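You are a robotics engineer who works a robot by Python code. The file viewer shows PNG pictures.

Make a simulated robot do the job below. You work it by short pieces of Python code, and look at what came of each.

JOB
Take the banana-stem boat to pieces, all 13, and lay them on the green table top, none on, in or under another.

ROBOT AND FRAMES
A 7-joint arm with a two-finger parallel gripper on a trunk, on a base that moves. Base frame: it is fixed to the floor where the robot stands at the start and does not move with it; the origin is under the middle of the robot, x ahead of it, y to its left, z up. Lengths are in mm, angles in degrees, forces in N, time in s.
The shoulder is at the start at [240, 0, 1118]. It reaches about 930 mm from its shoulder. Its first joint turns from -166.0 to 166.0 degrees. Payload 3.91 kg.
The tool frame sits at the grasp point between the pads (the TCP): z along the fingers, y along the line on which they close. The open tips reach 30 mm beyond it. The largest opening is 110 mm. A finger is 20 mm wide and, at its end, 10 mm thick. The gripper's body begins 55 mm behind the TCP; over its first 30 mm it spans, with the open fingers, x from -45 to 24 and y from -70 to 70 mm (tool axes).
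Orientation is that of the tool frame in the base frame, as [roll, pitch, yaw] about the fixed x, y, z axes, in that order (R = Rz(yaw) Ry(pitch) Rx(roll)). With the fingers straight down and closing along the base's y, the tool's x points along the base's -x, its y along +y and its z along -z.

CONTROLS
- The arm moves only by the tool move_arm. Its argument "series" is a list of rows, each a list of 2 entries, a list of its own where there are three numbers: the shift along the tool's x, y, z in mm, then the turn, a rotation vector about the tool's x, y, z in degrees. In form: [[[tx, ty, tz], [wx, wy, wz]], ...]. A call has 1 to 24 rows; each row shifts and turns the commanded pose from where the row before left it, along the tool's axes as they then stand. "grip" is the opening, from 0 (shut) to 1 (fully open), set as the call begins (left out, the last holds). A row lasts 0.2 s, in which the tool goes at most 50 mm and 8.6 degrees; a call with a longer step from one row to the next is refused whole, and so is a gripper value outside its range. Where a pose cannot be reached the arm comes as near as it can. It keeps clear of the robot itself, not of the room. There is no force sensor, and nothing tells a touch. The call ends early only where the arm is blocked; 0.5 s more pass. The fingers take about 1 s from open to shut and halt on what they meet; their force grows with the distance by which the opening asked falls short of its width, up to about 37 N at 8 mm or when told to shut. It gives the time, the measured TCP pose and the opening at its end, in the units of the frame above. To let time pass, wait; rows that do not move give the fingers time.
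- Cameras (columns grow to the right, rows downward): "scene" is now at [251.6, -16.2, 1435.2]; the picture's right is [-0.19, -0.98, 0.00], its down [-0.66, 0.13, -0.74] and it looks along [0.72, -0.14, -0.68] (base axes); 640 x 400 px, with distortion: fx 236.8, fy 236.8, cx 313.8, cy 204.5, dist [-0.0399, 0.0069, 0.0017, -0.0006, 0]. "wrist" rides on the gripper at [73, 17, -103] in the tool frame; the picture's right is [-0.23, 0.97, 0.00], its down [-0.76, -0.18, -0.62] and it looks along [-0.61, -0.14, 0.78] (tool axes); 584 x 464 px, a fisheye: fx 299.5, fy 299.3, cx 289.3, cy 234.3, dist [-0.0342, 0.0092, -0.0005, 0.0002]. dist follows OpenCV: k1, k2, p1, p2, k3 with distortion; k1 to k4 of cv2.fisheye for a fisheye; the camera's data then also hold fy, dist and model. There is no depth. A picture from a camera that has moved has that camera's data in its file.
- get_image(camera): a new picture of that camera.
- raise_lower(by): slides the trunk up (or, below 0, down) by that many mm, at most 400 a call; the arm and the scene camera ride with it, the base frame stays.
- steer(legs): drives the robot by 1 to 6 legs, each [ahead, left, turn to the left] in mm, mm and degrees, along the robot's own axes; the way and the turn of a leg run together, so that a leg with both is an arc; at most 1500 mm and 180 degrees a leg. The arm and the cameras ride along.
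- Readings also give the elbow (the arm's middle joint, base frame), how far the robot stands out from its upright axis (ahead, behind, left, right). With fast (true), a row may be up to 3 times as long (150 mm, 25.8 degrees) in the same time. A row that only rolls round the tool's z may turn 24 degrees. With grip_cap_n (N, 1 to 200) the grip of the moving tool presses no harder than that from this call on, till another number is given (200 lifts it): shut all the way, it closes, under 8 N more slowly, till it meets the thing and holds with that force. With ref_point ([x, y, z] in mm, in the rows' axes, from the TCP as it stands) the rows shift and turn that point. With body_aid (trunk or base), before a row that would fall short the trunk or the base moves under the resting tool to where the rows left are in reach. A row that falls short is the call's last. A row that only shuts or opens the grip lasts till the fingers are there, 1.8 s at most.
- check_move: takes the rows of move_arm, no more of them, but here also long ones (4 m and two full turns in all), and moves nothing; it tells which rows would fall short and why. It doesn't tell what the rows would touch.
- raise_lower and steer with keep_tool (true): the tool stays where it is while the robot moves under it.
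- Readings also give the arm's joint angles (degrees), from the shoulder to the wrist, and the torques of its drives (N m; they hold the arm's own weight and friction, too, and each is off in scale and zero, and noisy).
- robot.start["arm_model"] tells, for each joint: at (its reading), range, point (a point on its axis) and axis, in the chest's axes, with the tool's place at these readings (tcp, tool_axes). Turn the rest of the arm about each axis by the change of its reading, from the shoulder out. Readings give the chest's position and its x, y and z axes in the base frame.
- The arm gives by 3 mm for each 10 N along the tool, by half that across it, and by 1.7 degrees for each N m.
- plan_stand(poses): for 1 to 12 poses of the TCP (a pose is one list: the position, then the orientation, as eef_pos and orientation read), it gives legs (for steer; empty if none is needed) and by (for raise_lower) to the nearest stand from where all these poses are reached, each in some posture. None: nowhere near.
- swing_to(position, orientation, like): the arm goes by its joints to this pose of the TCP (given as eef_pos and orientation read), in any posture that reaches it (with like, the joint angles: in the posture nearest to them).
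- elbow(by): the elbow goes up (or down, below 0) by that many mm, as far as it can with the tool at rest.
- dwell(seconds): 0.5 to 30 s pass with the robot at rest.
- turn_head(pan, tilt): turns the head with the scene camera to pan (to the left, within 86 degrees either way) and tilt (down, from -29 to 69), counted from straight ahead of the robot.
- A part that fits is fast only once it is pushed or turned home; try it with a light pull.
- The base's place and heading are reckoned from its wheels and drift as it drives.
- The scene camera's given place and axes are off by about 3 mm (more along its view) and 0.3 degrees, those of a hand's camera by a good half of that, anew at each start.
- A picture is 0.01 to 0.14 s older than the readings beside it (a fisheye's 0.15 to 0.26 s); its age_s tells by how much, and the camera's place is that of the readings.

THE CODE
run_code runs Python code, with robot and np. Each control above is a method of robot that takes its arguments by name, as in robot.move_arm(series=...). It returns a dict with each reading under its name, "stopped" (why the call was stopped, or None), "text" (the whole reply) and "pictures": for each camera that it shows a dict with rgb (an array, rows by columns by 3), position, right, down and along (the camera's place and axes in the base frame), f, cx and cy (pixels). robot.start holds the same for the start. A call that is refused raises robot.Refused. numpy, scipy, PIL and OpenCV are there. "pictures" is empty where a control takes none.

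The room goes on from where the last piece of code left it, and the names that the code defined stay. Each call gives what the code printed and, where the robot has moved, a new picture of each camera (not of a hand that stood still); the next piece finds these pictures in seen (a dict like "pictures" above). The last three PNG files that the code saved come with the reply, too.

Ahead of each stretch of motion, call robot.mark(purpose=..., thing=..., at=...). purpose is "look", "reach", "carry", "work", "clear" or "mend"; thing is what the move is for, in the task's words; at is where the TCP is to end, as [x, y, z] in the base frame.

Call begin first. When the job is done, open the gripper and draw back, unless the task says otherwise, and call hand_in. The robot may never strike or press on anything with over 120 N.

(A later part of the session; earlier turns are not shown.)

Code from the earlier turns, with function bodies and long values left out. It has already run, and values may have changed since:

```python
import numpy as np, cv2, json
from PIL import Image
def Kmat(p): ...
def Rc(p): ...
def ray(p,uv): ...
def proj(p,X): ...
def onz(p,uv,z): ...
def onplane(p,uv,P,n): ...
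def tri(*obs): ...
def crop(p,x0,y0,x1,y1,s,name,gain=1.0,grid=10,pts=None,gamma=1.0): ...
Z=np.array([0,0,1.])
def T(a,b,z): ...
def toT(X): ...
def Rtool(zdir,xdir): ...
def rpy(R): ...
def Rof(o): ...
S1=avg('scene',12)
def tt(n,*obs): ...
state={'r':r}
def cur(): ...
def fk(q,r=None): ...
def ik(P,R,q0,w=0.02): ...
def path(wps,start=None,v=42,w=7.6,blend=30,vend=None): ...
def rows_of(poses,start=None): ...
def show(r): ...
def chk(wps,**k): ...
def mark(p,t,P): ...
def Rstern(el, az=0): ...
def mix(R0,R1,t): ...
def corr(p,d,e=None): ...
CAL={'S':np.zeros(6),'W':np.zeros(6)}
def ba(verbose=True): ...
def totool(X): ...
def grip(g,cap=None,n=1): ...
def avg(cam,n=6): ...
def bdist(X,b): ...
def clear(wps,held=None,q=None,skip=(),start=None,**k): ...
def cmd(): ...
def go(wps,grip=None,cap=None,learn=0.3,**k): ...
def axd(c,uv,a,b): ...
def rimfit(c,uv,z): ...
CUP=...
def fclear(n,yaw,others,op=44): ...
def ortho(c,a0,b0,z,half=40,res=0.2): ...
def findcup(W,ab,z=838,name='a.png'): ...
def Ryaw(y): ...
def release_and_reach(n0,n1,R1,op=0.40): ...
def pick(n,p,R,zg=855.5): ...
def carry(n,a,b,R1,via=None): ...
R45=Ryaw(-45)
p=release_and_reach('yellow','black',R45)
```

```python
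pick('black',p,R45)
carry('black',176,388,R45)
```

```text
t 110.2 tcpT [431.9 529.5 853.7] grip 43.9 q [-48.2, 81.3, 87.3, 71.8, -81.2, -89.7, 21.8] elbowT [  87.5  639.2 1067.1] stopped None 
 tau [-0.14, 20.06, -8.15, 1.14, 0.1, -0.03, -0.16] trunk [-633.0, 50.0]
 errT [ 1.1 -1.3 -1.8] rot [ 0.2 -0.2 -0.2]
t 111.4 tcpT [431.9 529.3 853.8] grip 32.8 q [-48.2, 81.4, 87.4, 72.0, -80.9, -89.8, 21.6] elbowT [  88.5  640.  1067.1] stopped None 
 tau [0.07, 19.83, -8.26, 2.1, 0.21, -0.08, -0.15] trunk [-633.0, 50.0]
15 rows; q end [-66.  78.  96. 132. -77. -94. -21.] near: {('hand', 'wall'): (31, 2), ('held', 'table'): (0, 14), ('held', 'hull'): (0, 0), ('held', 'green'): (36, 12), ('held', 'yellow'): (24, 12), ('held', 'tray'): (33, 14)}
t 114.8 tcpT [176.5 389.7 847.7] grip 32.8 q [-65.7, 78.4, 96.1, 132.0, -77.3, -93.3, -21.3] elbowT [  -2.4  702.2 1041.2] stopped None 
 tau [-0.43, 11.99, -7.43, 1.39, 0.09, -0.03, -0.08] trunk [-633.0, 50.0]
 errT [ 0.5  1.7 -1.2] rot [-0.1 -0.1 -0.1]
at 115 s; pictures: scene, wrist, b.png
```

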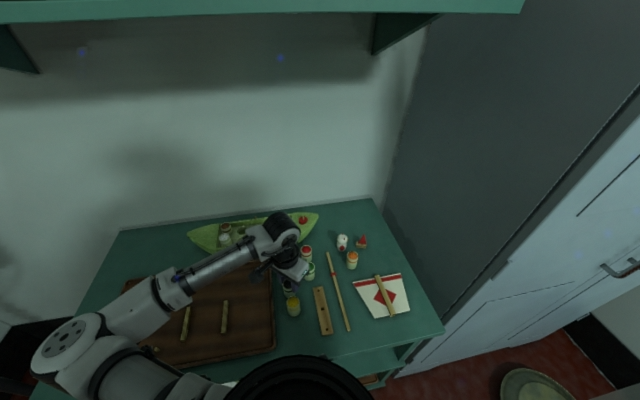

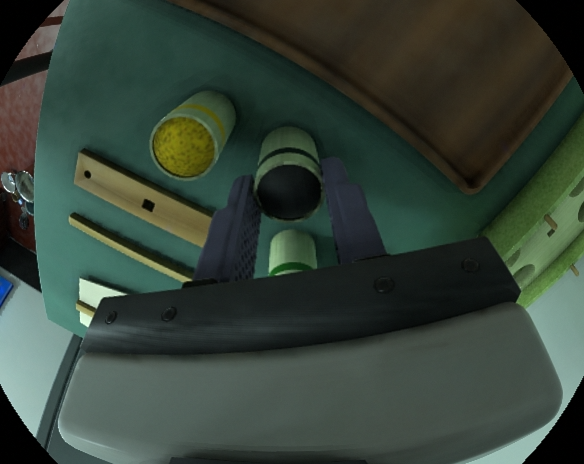

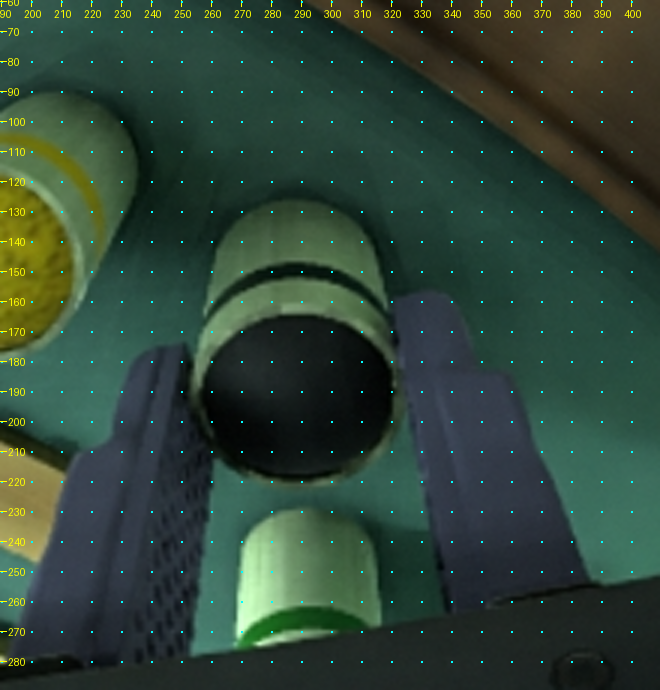

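```python
p=release_and_reach('black','white',R45)
```

```text
t 115.6 tcpT [176.6 389.7 847.7] grip 44.0 q [-65.7, 78.4, 96.1, 132.0, -77.3, -93.3, -21.3] elbowT [  -1.7  705.6 1040.1] stopped None 
 tau [-0.16, 11.96, -7.54, 1.64, 0.1, -0.07, -0.11] trunk [-633.0, 50.0]
11 rows; q end [-60.  84.  87.  83. -83. -92.  22.] near: {}
t 118.3 tcpT [377.9 579.3 880.3] grip 44.0 q [-60.0, 84.0, 87.8, 83.9, -83.7, -91.5, 21.6] elbowT [  33.7  687.7 1078.6] stopped None 
 tau [-0.74, 18.95, -9.52, 1.16, 0.04, -0.08, -0.11] trunk [-633.0, 50.0]
 errT [-0.6 -0.6  0.3] rot [-0.1 -0.1 -0.1]
cup [380.5 579.9] tcp [377.9 579.3 880.3] cup-tcp [2.6 0.6]
at 118 s; pictures: scene, wrist, a.png
```

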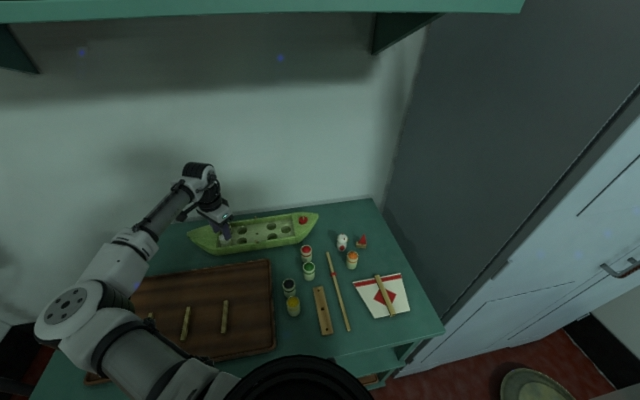

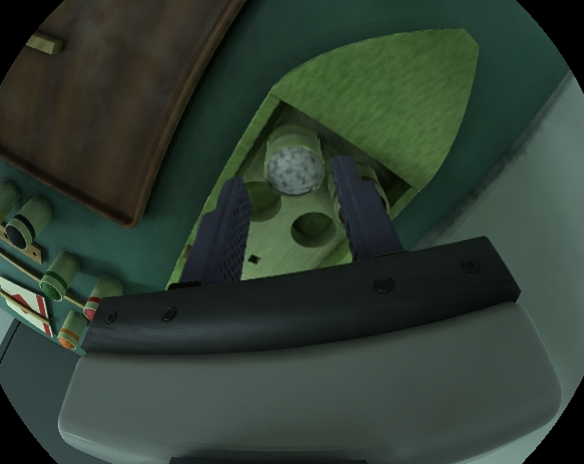

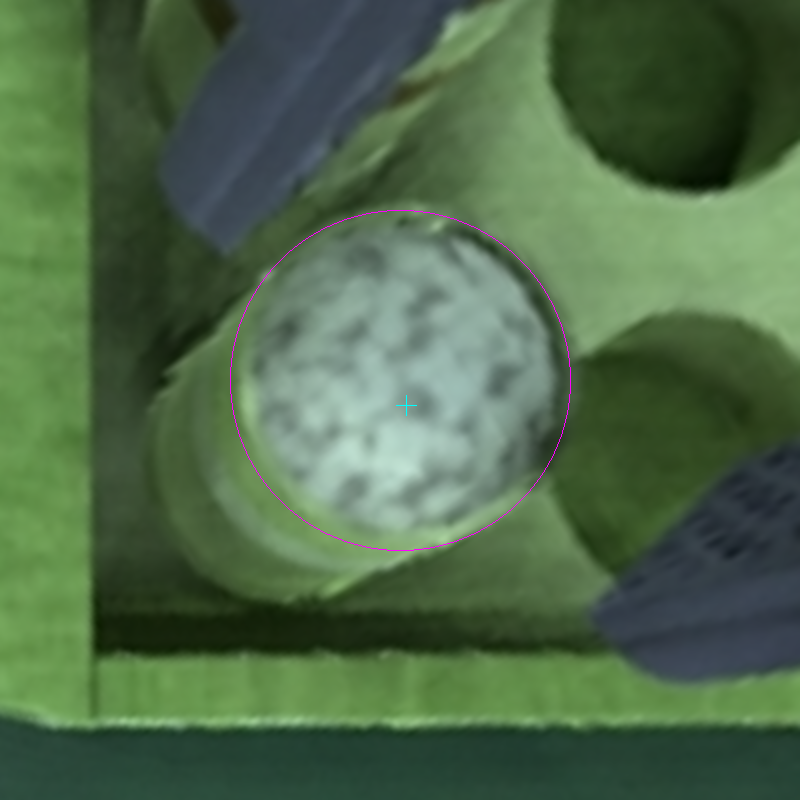

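```python
t=toT(cur()[0])[:2]
pick('white',t+0.65*(p-t),R45)
carry('white',234,388,R45)
```

```text
t 119.5 tcpT [380.9 581.2 855.9] grip 44.0 q [-59.3, 81.9, 89.0, 82.4, -81.7, -89.9, 22.3] elbowT [  35.5  685.9 1066.9] stopped None 
 tau [0.18, 18.54, -8.7, 1.37, 0.16, 0.03, -0.08] trunk [-633.0, 50.0]
 errT [0.9 1.1 0.4] rot [-0.1 -0.1 -0.1]
t 120.6 tcpT [381.  581.1 855.8] grip 32.9 q [-59.3, 81.8, 88.9, 82.3, -81.8, -89.9, 22.4] elbowT [  35.5  685.9 1066.9] stopped None 
 tau [-1.63, 18.31, -9.35, 0.76, 0.36, -0.08, -0.05] trunk [-633.0, 50.0]
14 rows; q end [-60.  80.  94. 121. -79. -92. -16.] near: {('held', 'table'): (0, 13), ('held', 'hull'): (0, 0), ('held', 'green'): (29, 11), ('held', 'black'): (24, 13), ('held', 'tray'): (33, 11), ('held', 'red'): (39, 11)}
t 123.7 tcpT [234.4 387.5 849.3] grip 32.9 q [-59.9, 80.1, 94.3, 121.3, -79.3, -91.4, -16.3] elbowT [  29.8  686.8 1050.6] stopped None 
 tau [-0.83, 12.62, -7.85, 2.2, 0.15, -0.02, -0.01] trunk [-633.0, 50.0]
 errT [ 0.4 -0.5 -0.1] rot [-0.2 -0.1 -0.1]
at 124 s; pictures: scene, wrist, b.png
```

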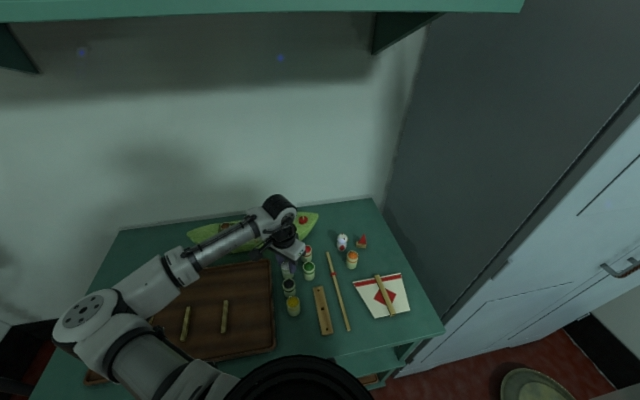

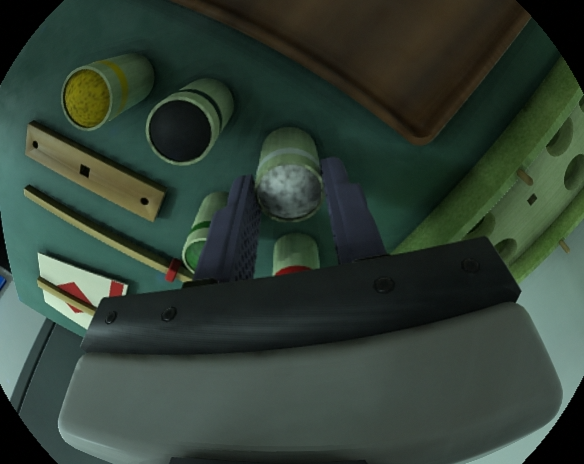

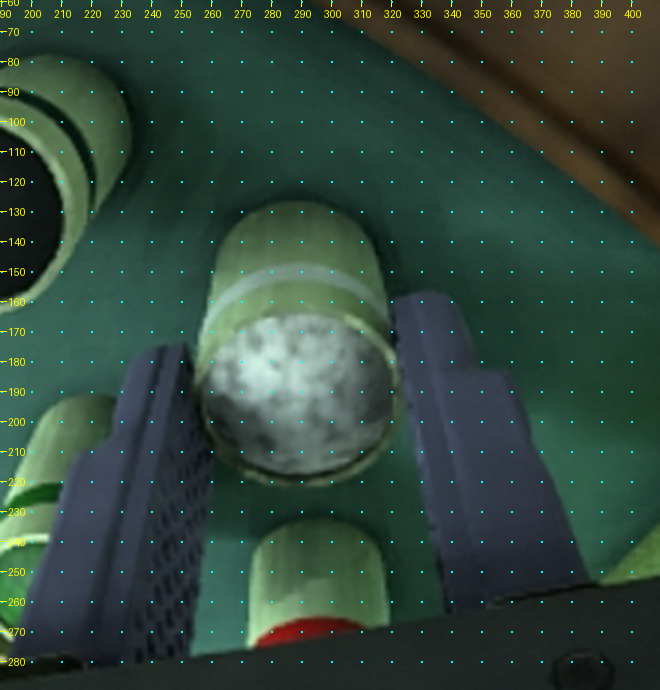

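```python
CUP['brown']=(429,580)
p=release_and_reach('white','brown',R45)
```

```text
t 124.5 tcpT [235.4 389.  847.7] grip 44.0 q [-60.1, 80.0, 94.4, 121.3, -79.1, -91.3, -16.2] elbowT [  29.2  688.8 1050.5] stopped None 
 tau [-0.6, 13.33, -8.8, 1.52, 0.03, -0.05, -0.08] trunk [-633.0, 50.0]
11 rows; q end [-51.  85.  87.  69. -84. -91.  27.] near: {('hand', 'wall'): (33, 10)}
t 127.1 tcpT [428.  580.8 879.9] grip 44.0 q [-51.5, 84.5, 87.4, 69.5, -84.0, -90.5, 27.5] elbowT [  73.3  654.8 1086.4] stopped None 
 tau [-0.86, 19.8, -8.01, 0.82, 0.13, 0.05, -0.13] trunk [-633.0, 50.0]
 errT [-1.   0.8 -0.1] rot [-0.1 -0.   0. ]
cup [429.8 581.5] tcp [428.  580.8 879.9] cup-tcp [1.7 0.7]
at 127 s; pictures: scene, wrist, a.png
```

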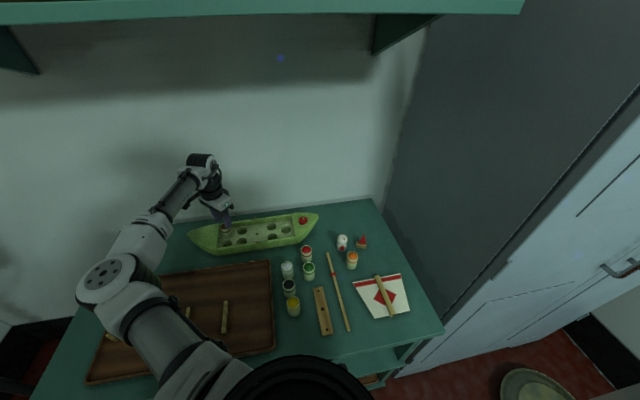

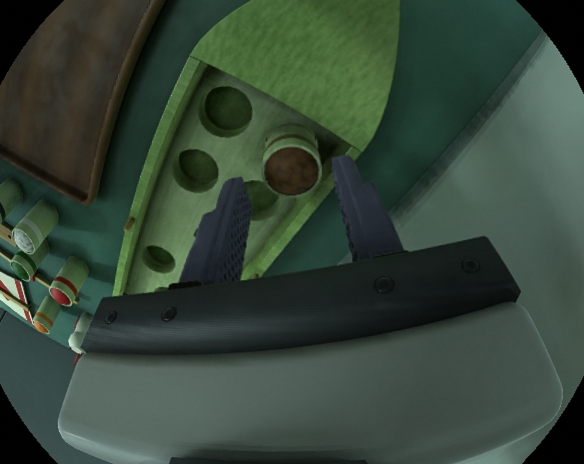

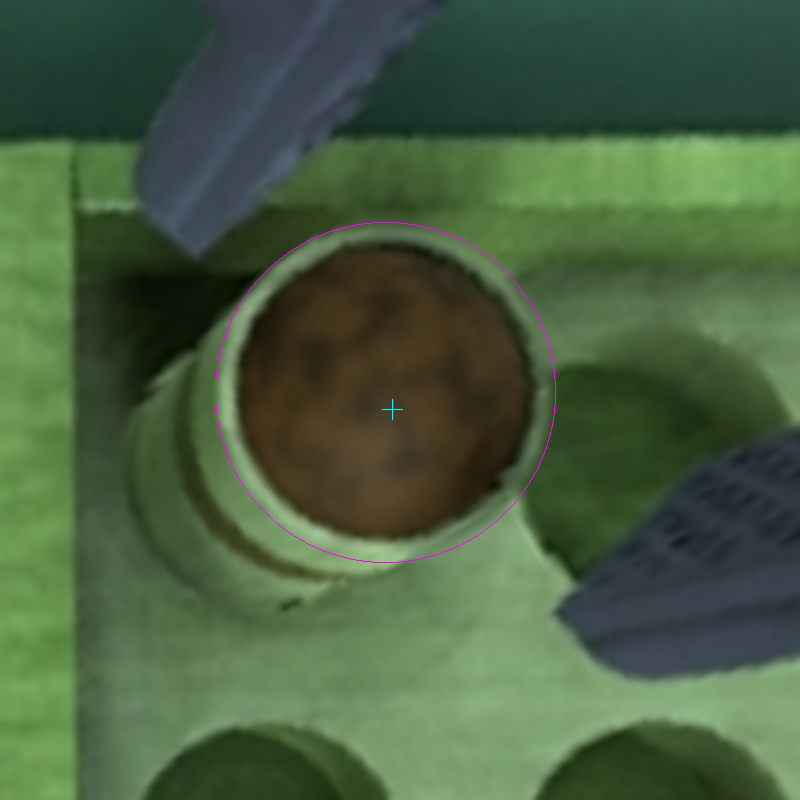

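```python
t=toT(cur()[0])[:2]
pick('brown',t+0.65*(p-t),R45)
carry('brown',291,388,R45)
```

```text
t 128.1 tcpT [428.7 581.2 855.1] grip 44.0 q [-51.1, 82.4, 88.2, 68.6, -82.2, -88.8, 27.8] elbowT [  76.4  653.  1072.3] stopped None 
 tau [0.24, 19.48, -7.98, 1.74, 0.13, 0.04, -0.11] trunk [-633.0, 50.0]
 errT [-1.1  0.5 -0.4] rot [-0.1 -0.1 -0.1]
t 129.4 tcpT [428.7 581.2 855.1] grip 32.9 q [-51.1, 82.4, 88.2, 68.6, -82.2, -88.8, 27.8] elbowT [  71.   653.  1072.3] stopped None 
 tau [-0.54, 19.75, -8.71, 1.5, 0.08, 0.02, -0.13] trunk [-633.0, 50.0]
14 rows; q end [-54.  80.  93. 110. -80. -91. -11.] near: {('hand', 'wall'): (32, 0), ('held', 'table'): (0, 13), ('held', 'hull'): (0, 0), ('held', 'red'): (29, 11), ('held', 'white'): (23, 13), ('held', 'tray'): (33, 13)}
t 132.5 tcpT [289.6 386.6 848.8] grip 32.9 q [-54.1, 80.2, 92.8, 110.0, -79.8, -90.7, -10.8] elbowT [  58.1  663.3 1052.8] stopped None 
 tau [0.16, 13.66, -7.33, 0.8, 0.36, 0.24, -0.06] trunk [-633.0, 50.0]
 errT [-1.4 -1.4 -0.4] rot [-0.   0.  -0.1]
at 133 s; pictures: scene, wrist, b.png
```

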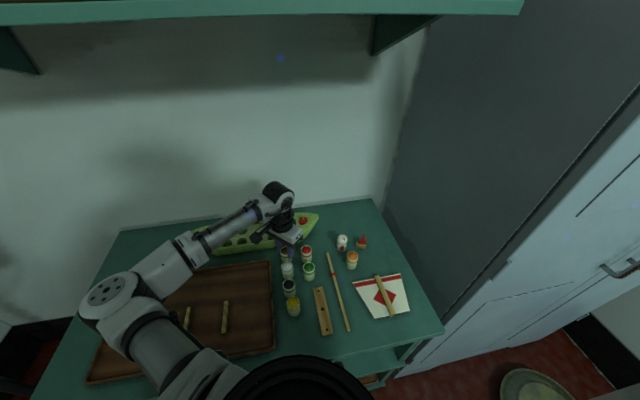

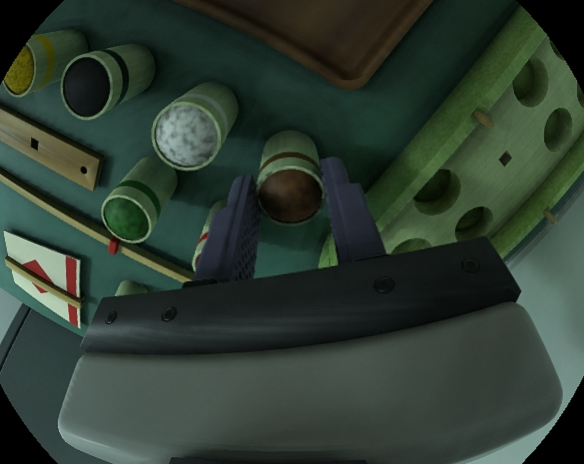

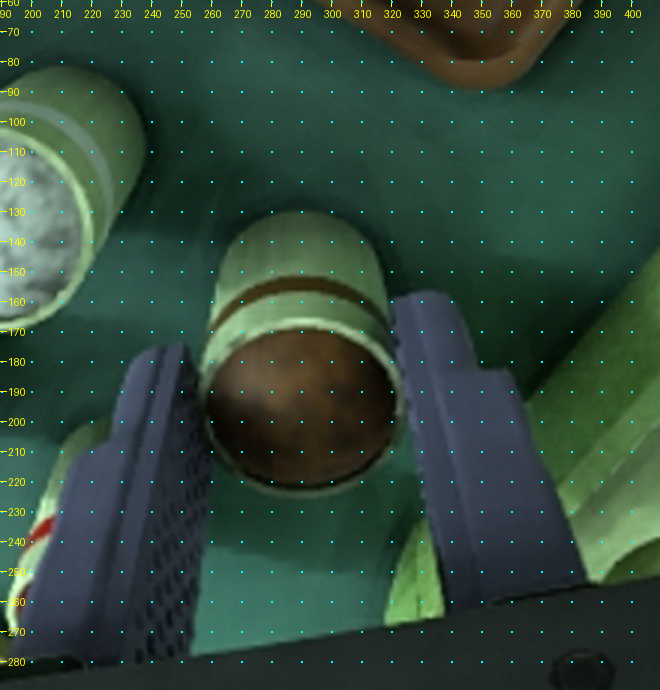

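```python
P,R=cmd()
mark('clear','brown cup',T(200,520,1020))
r=robot.move_arm(series=[[[0,0,0],[0,0,0]]],grip=0.42);state['r']=r
r=go([(P+Z*50,R,28)],learn=0.1)
r=go([(T(200,540,1030),R)],grip=1.0)
SF=avg('scene',8);WF=avg('wrist',4)
crop(SF,180,200,430,345,5,'a.png',1.5,0)
cs=corr(SF,CAL['S'])
im=ortho(cs,270,380,785,half=400,res=0.8);Image.fromarray(np.clip(im*1.5,0,255).astype(np.uint8)).save('b.png')
print('tray corners now',toT(onz(cs,[(126.5,280.5),(275.5,349)],790)))
d=np.abs(SF['rgb']-S1['rgb']).mean(2);Image.fromarray(np.clip(d*4,0,255).astype(np.uint8)).resize((1280,800)).save('c.png')
```

```text
t 134.6 tcpT [290.7 387.6 897.7] grip 46.8 q [-54.0, 84.1, 87.8, 110.9, -85.2, -94.1, -11.4] elbowT [  61.3  668.7 1078.4] stopped None 
 tau [-0.05, 14.41, -8.77, 1.17, -0.02, -0.08, -0.07] trunk [-633.0, 50.0]
 errT [-0.2 -0.2 -1.5] rot [-0.1  0.  -0.1]
t 136.4 tcpT [ 201.7  539.4 1030.7] grip 110.0 q [-81.6, 97.8, 75.5, 120.3, -104.1, -98.2, 4.6] elbowT [ -91.1  742.9 1174.7] stopped None 
 tau [0.25, 12.85, -8.27, -1.94, 0.01, -0.15, -0.12] trunk [-633.0, 50.0]
 errT [ 1.7 -0.6  0.7] rot [ 0.1 -0.2  0.1]
tray corners now [[299.2 877.6 790. ]
 [ 29.8 441.4 790. ]]
at 136 s; pictures: scene, wrist, a.png, b.png, c.png
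```

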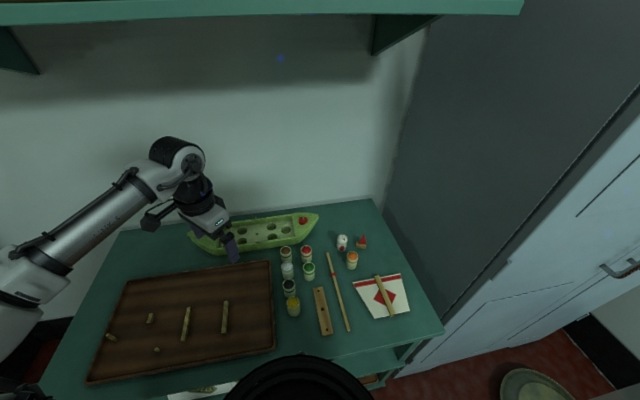

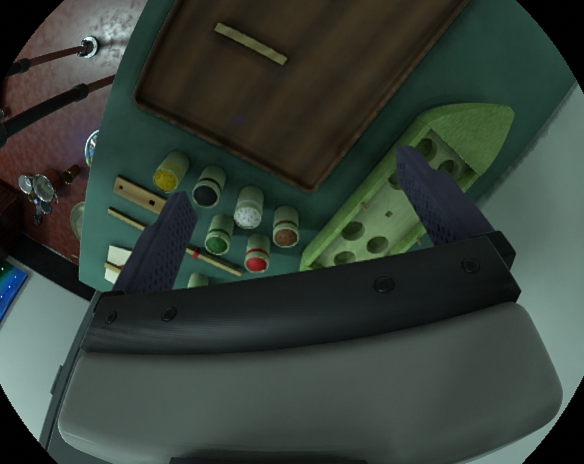

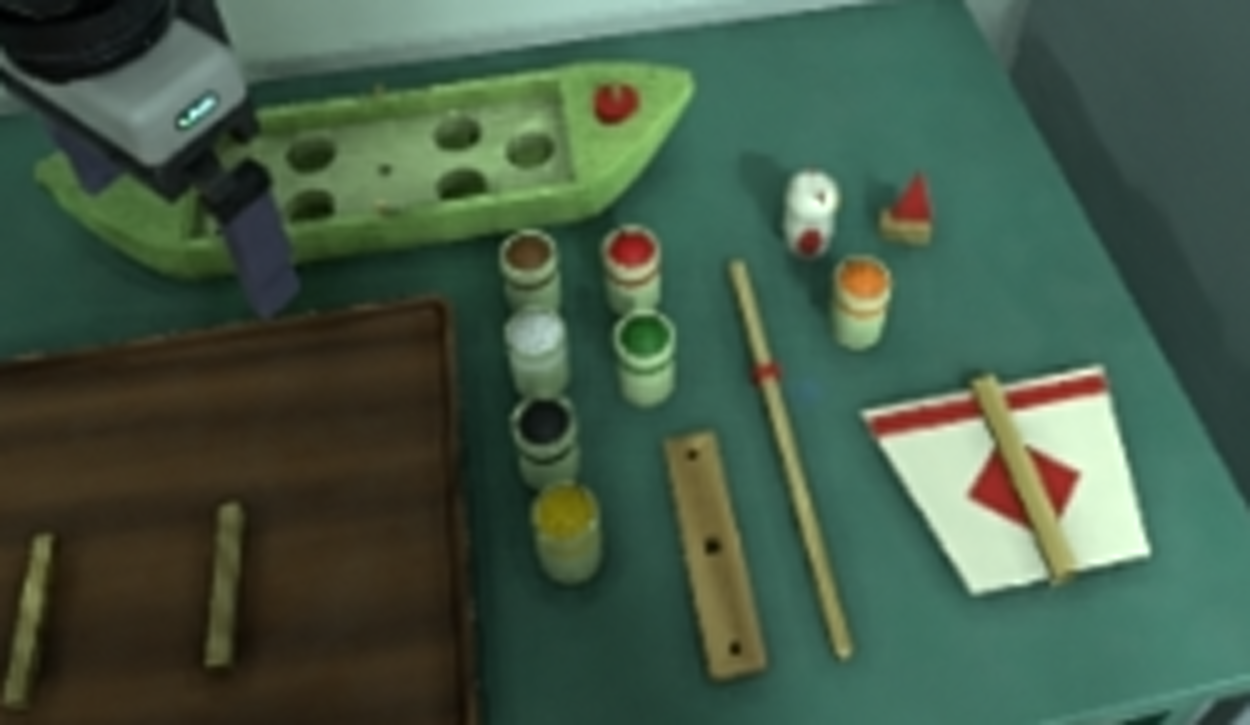

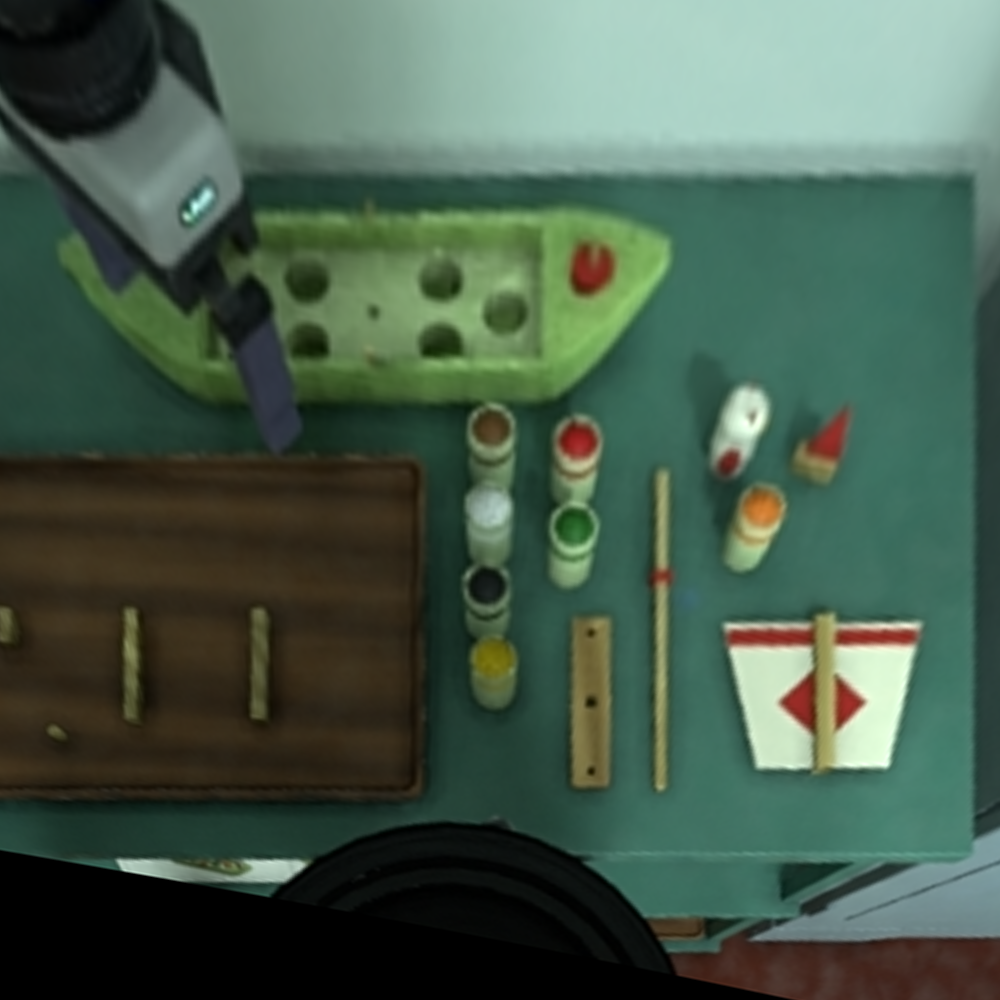

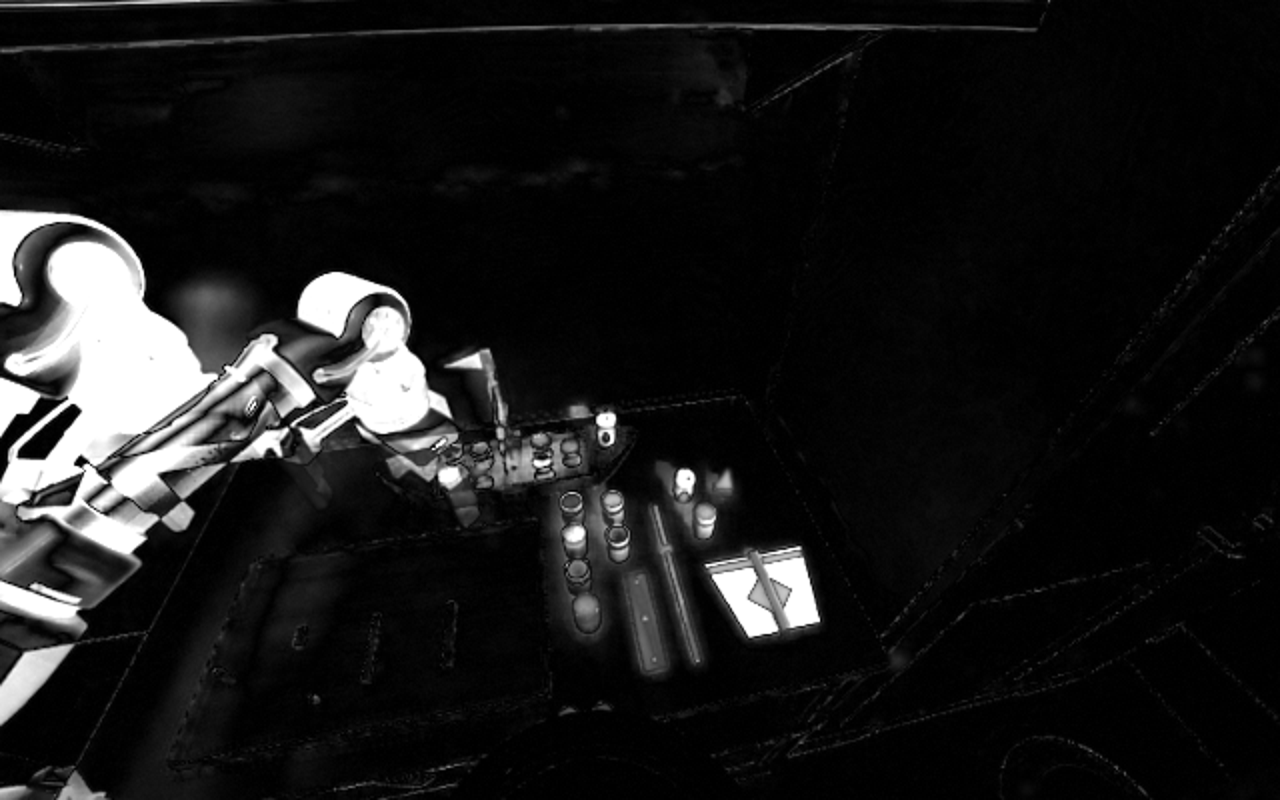

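Request:
hand_in()

```text
Handed in.
```

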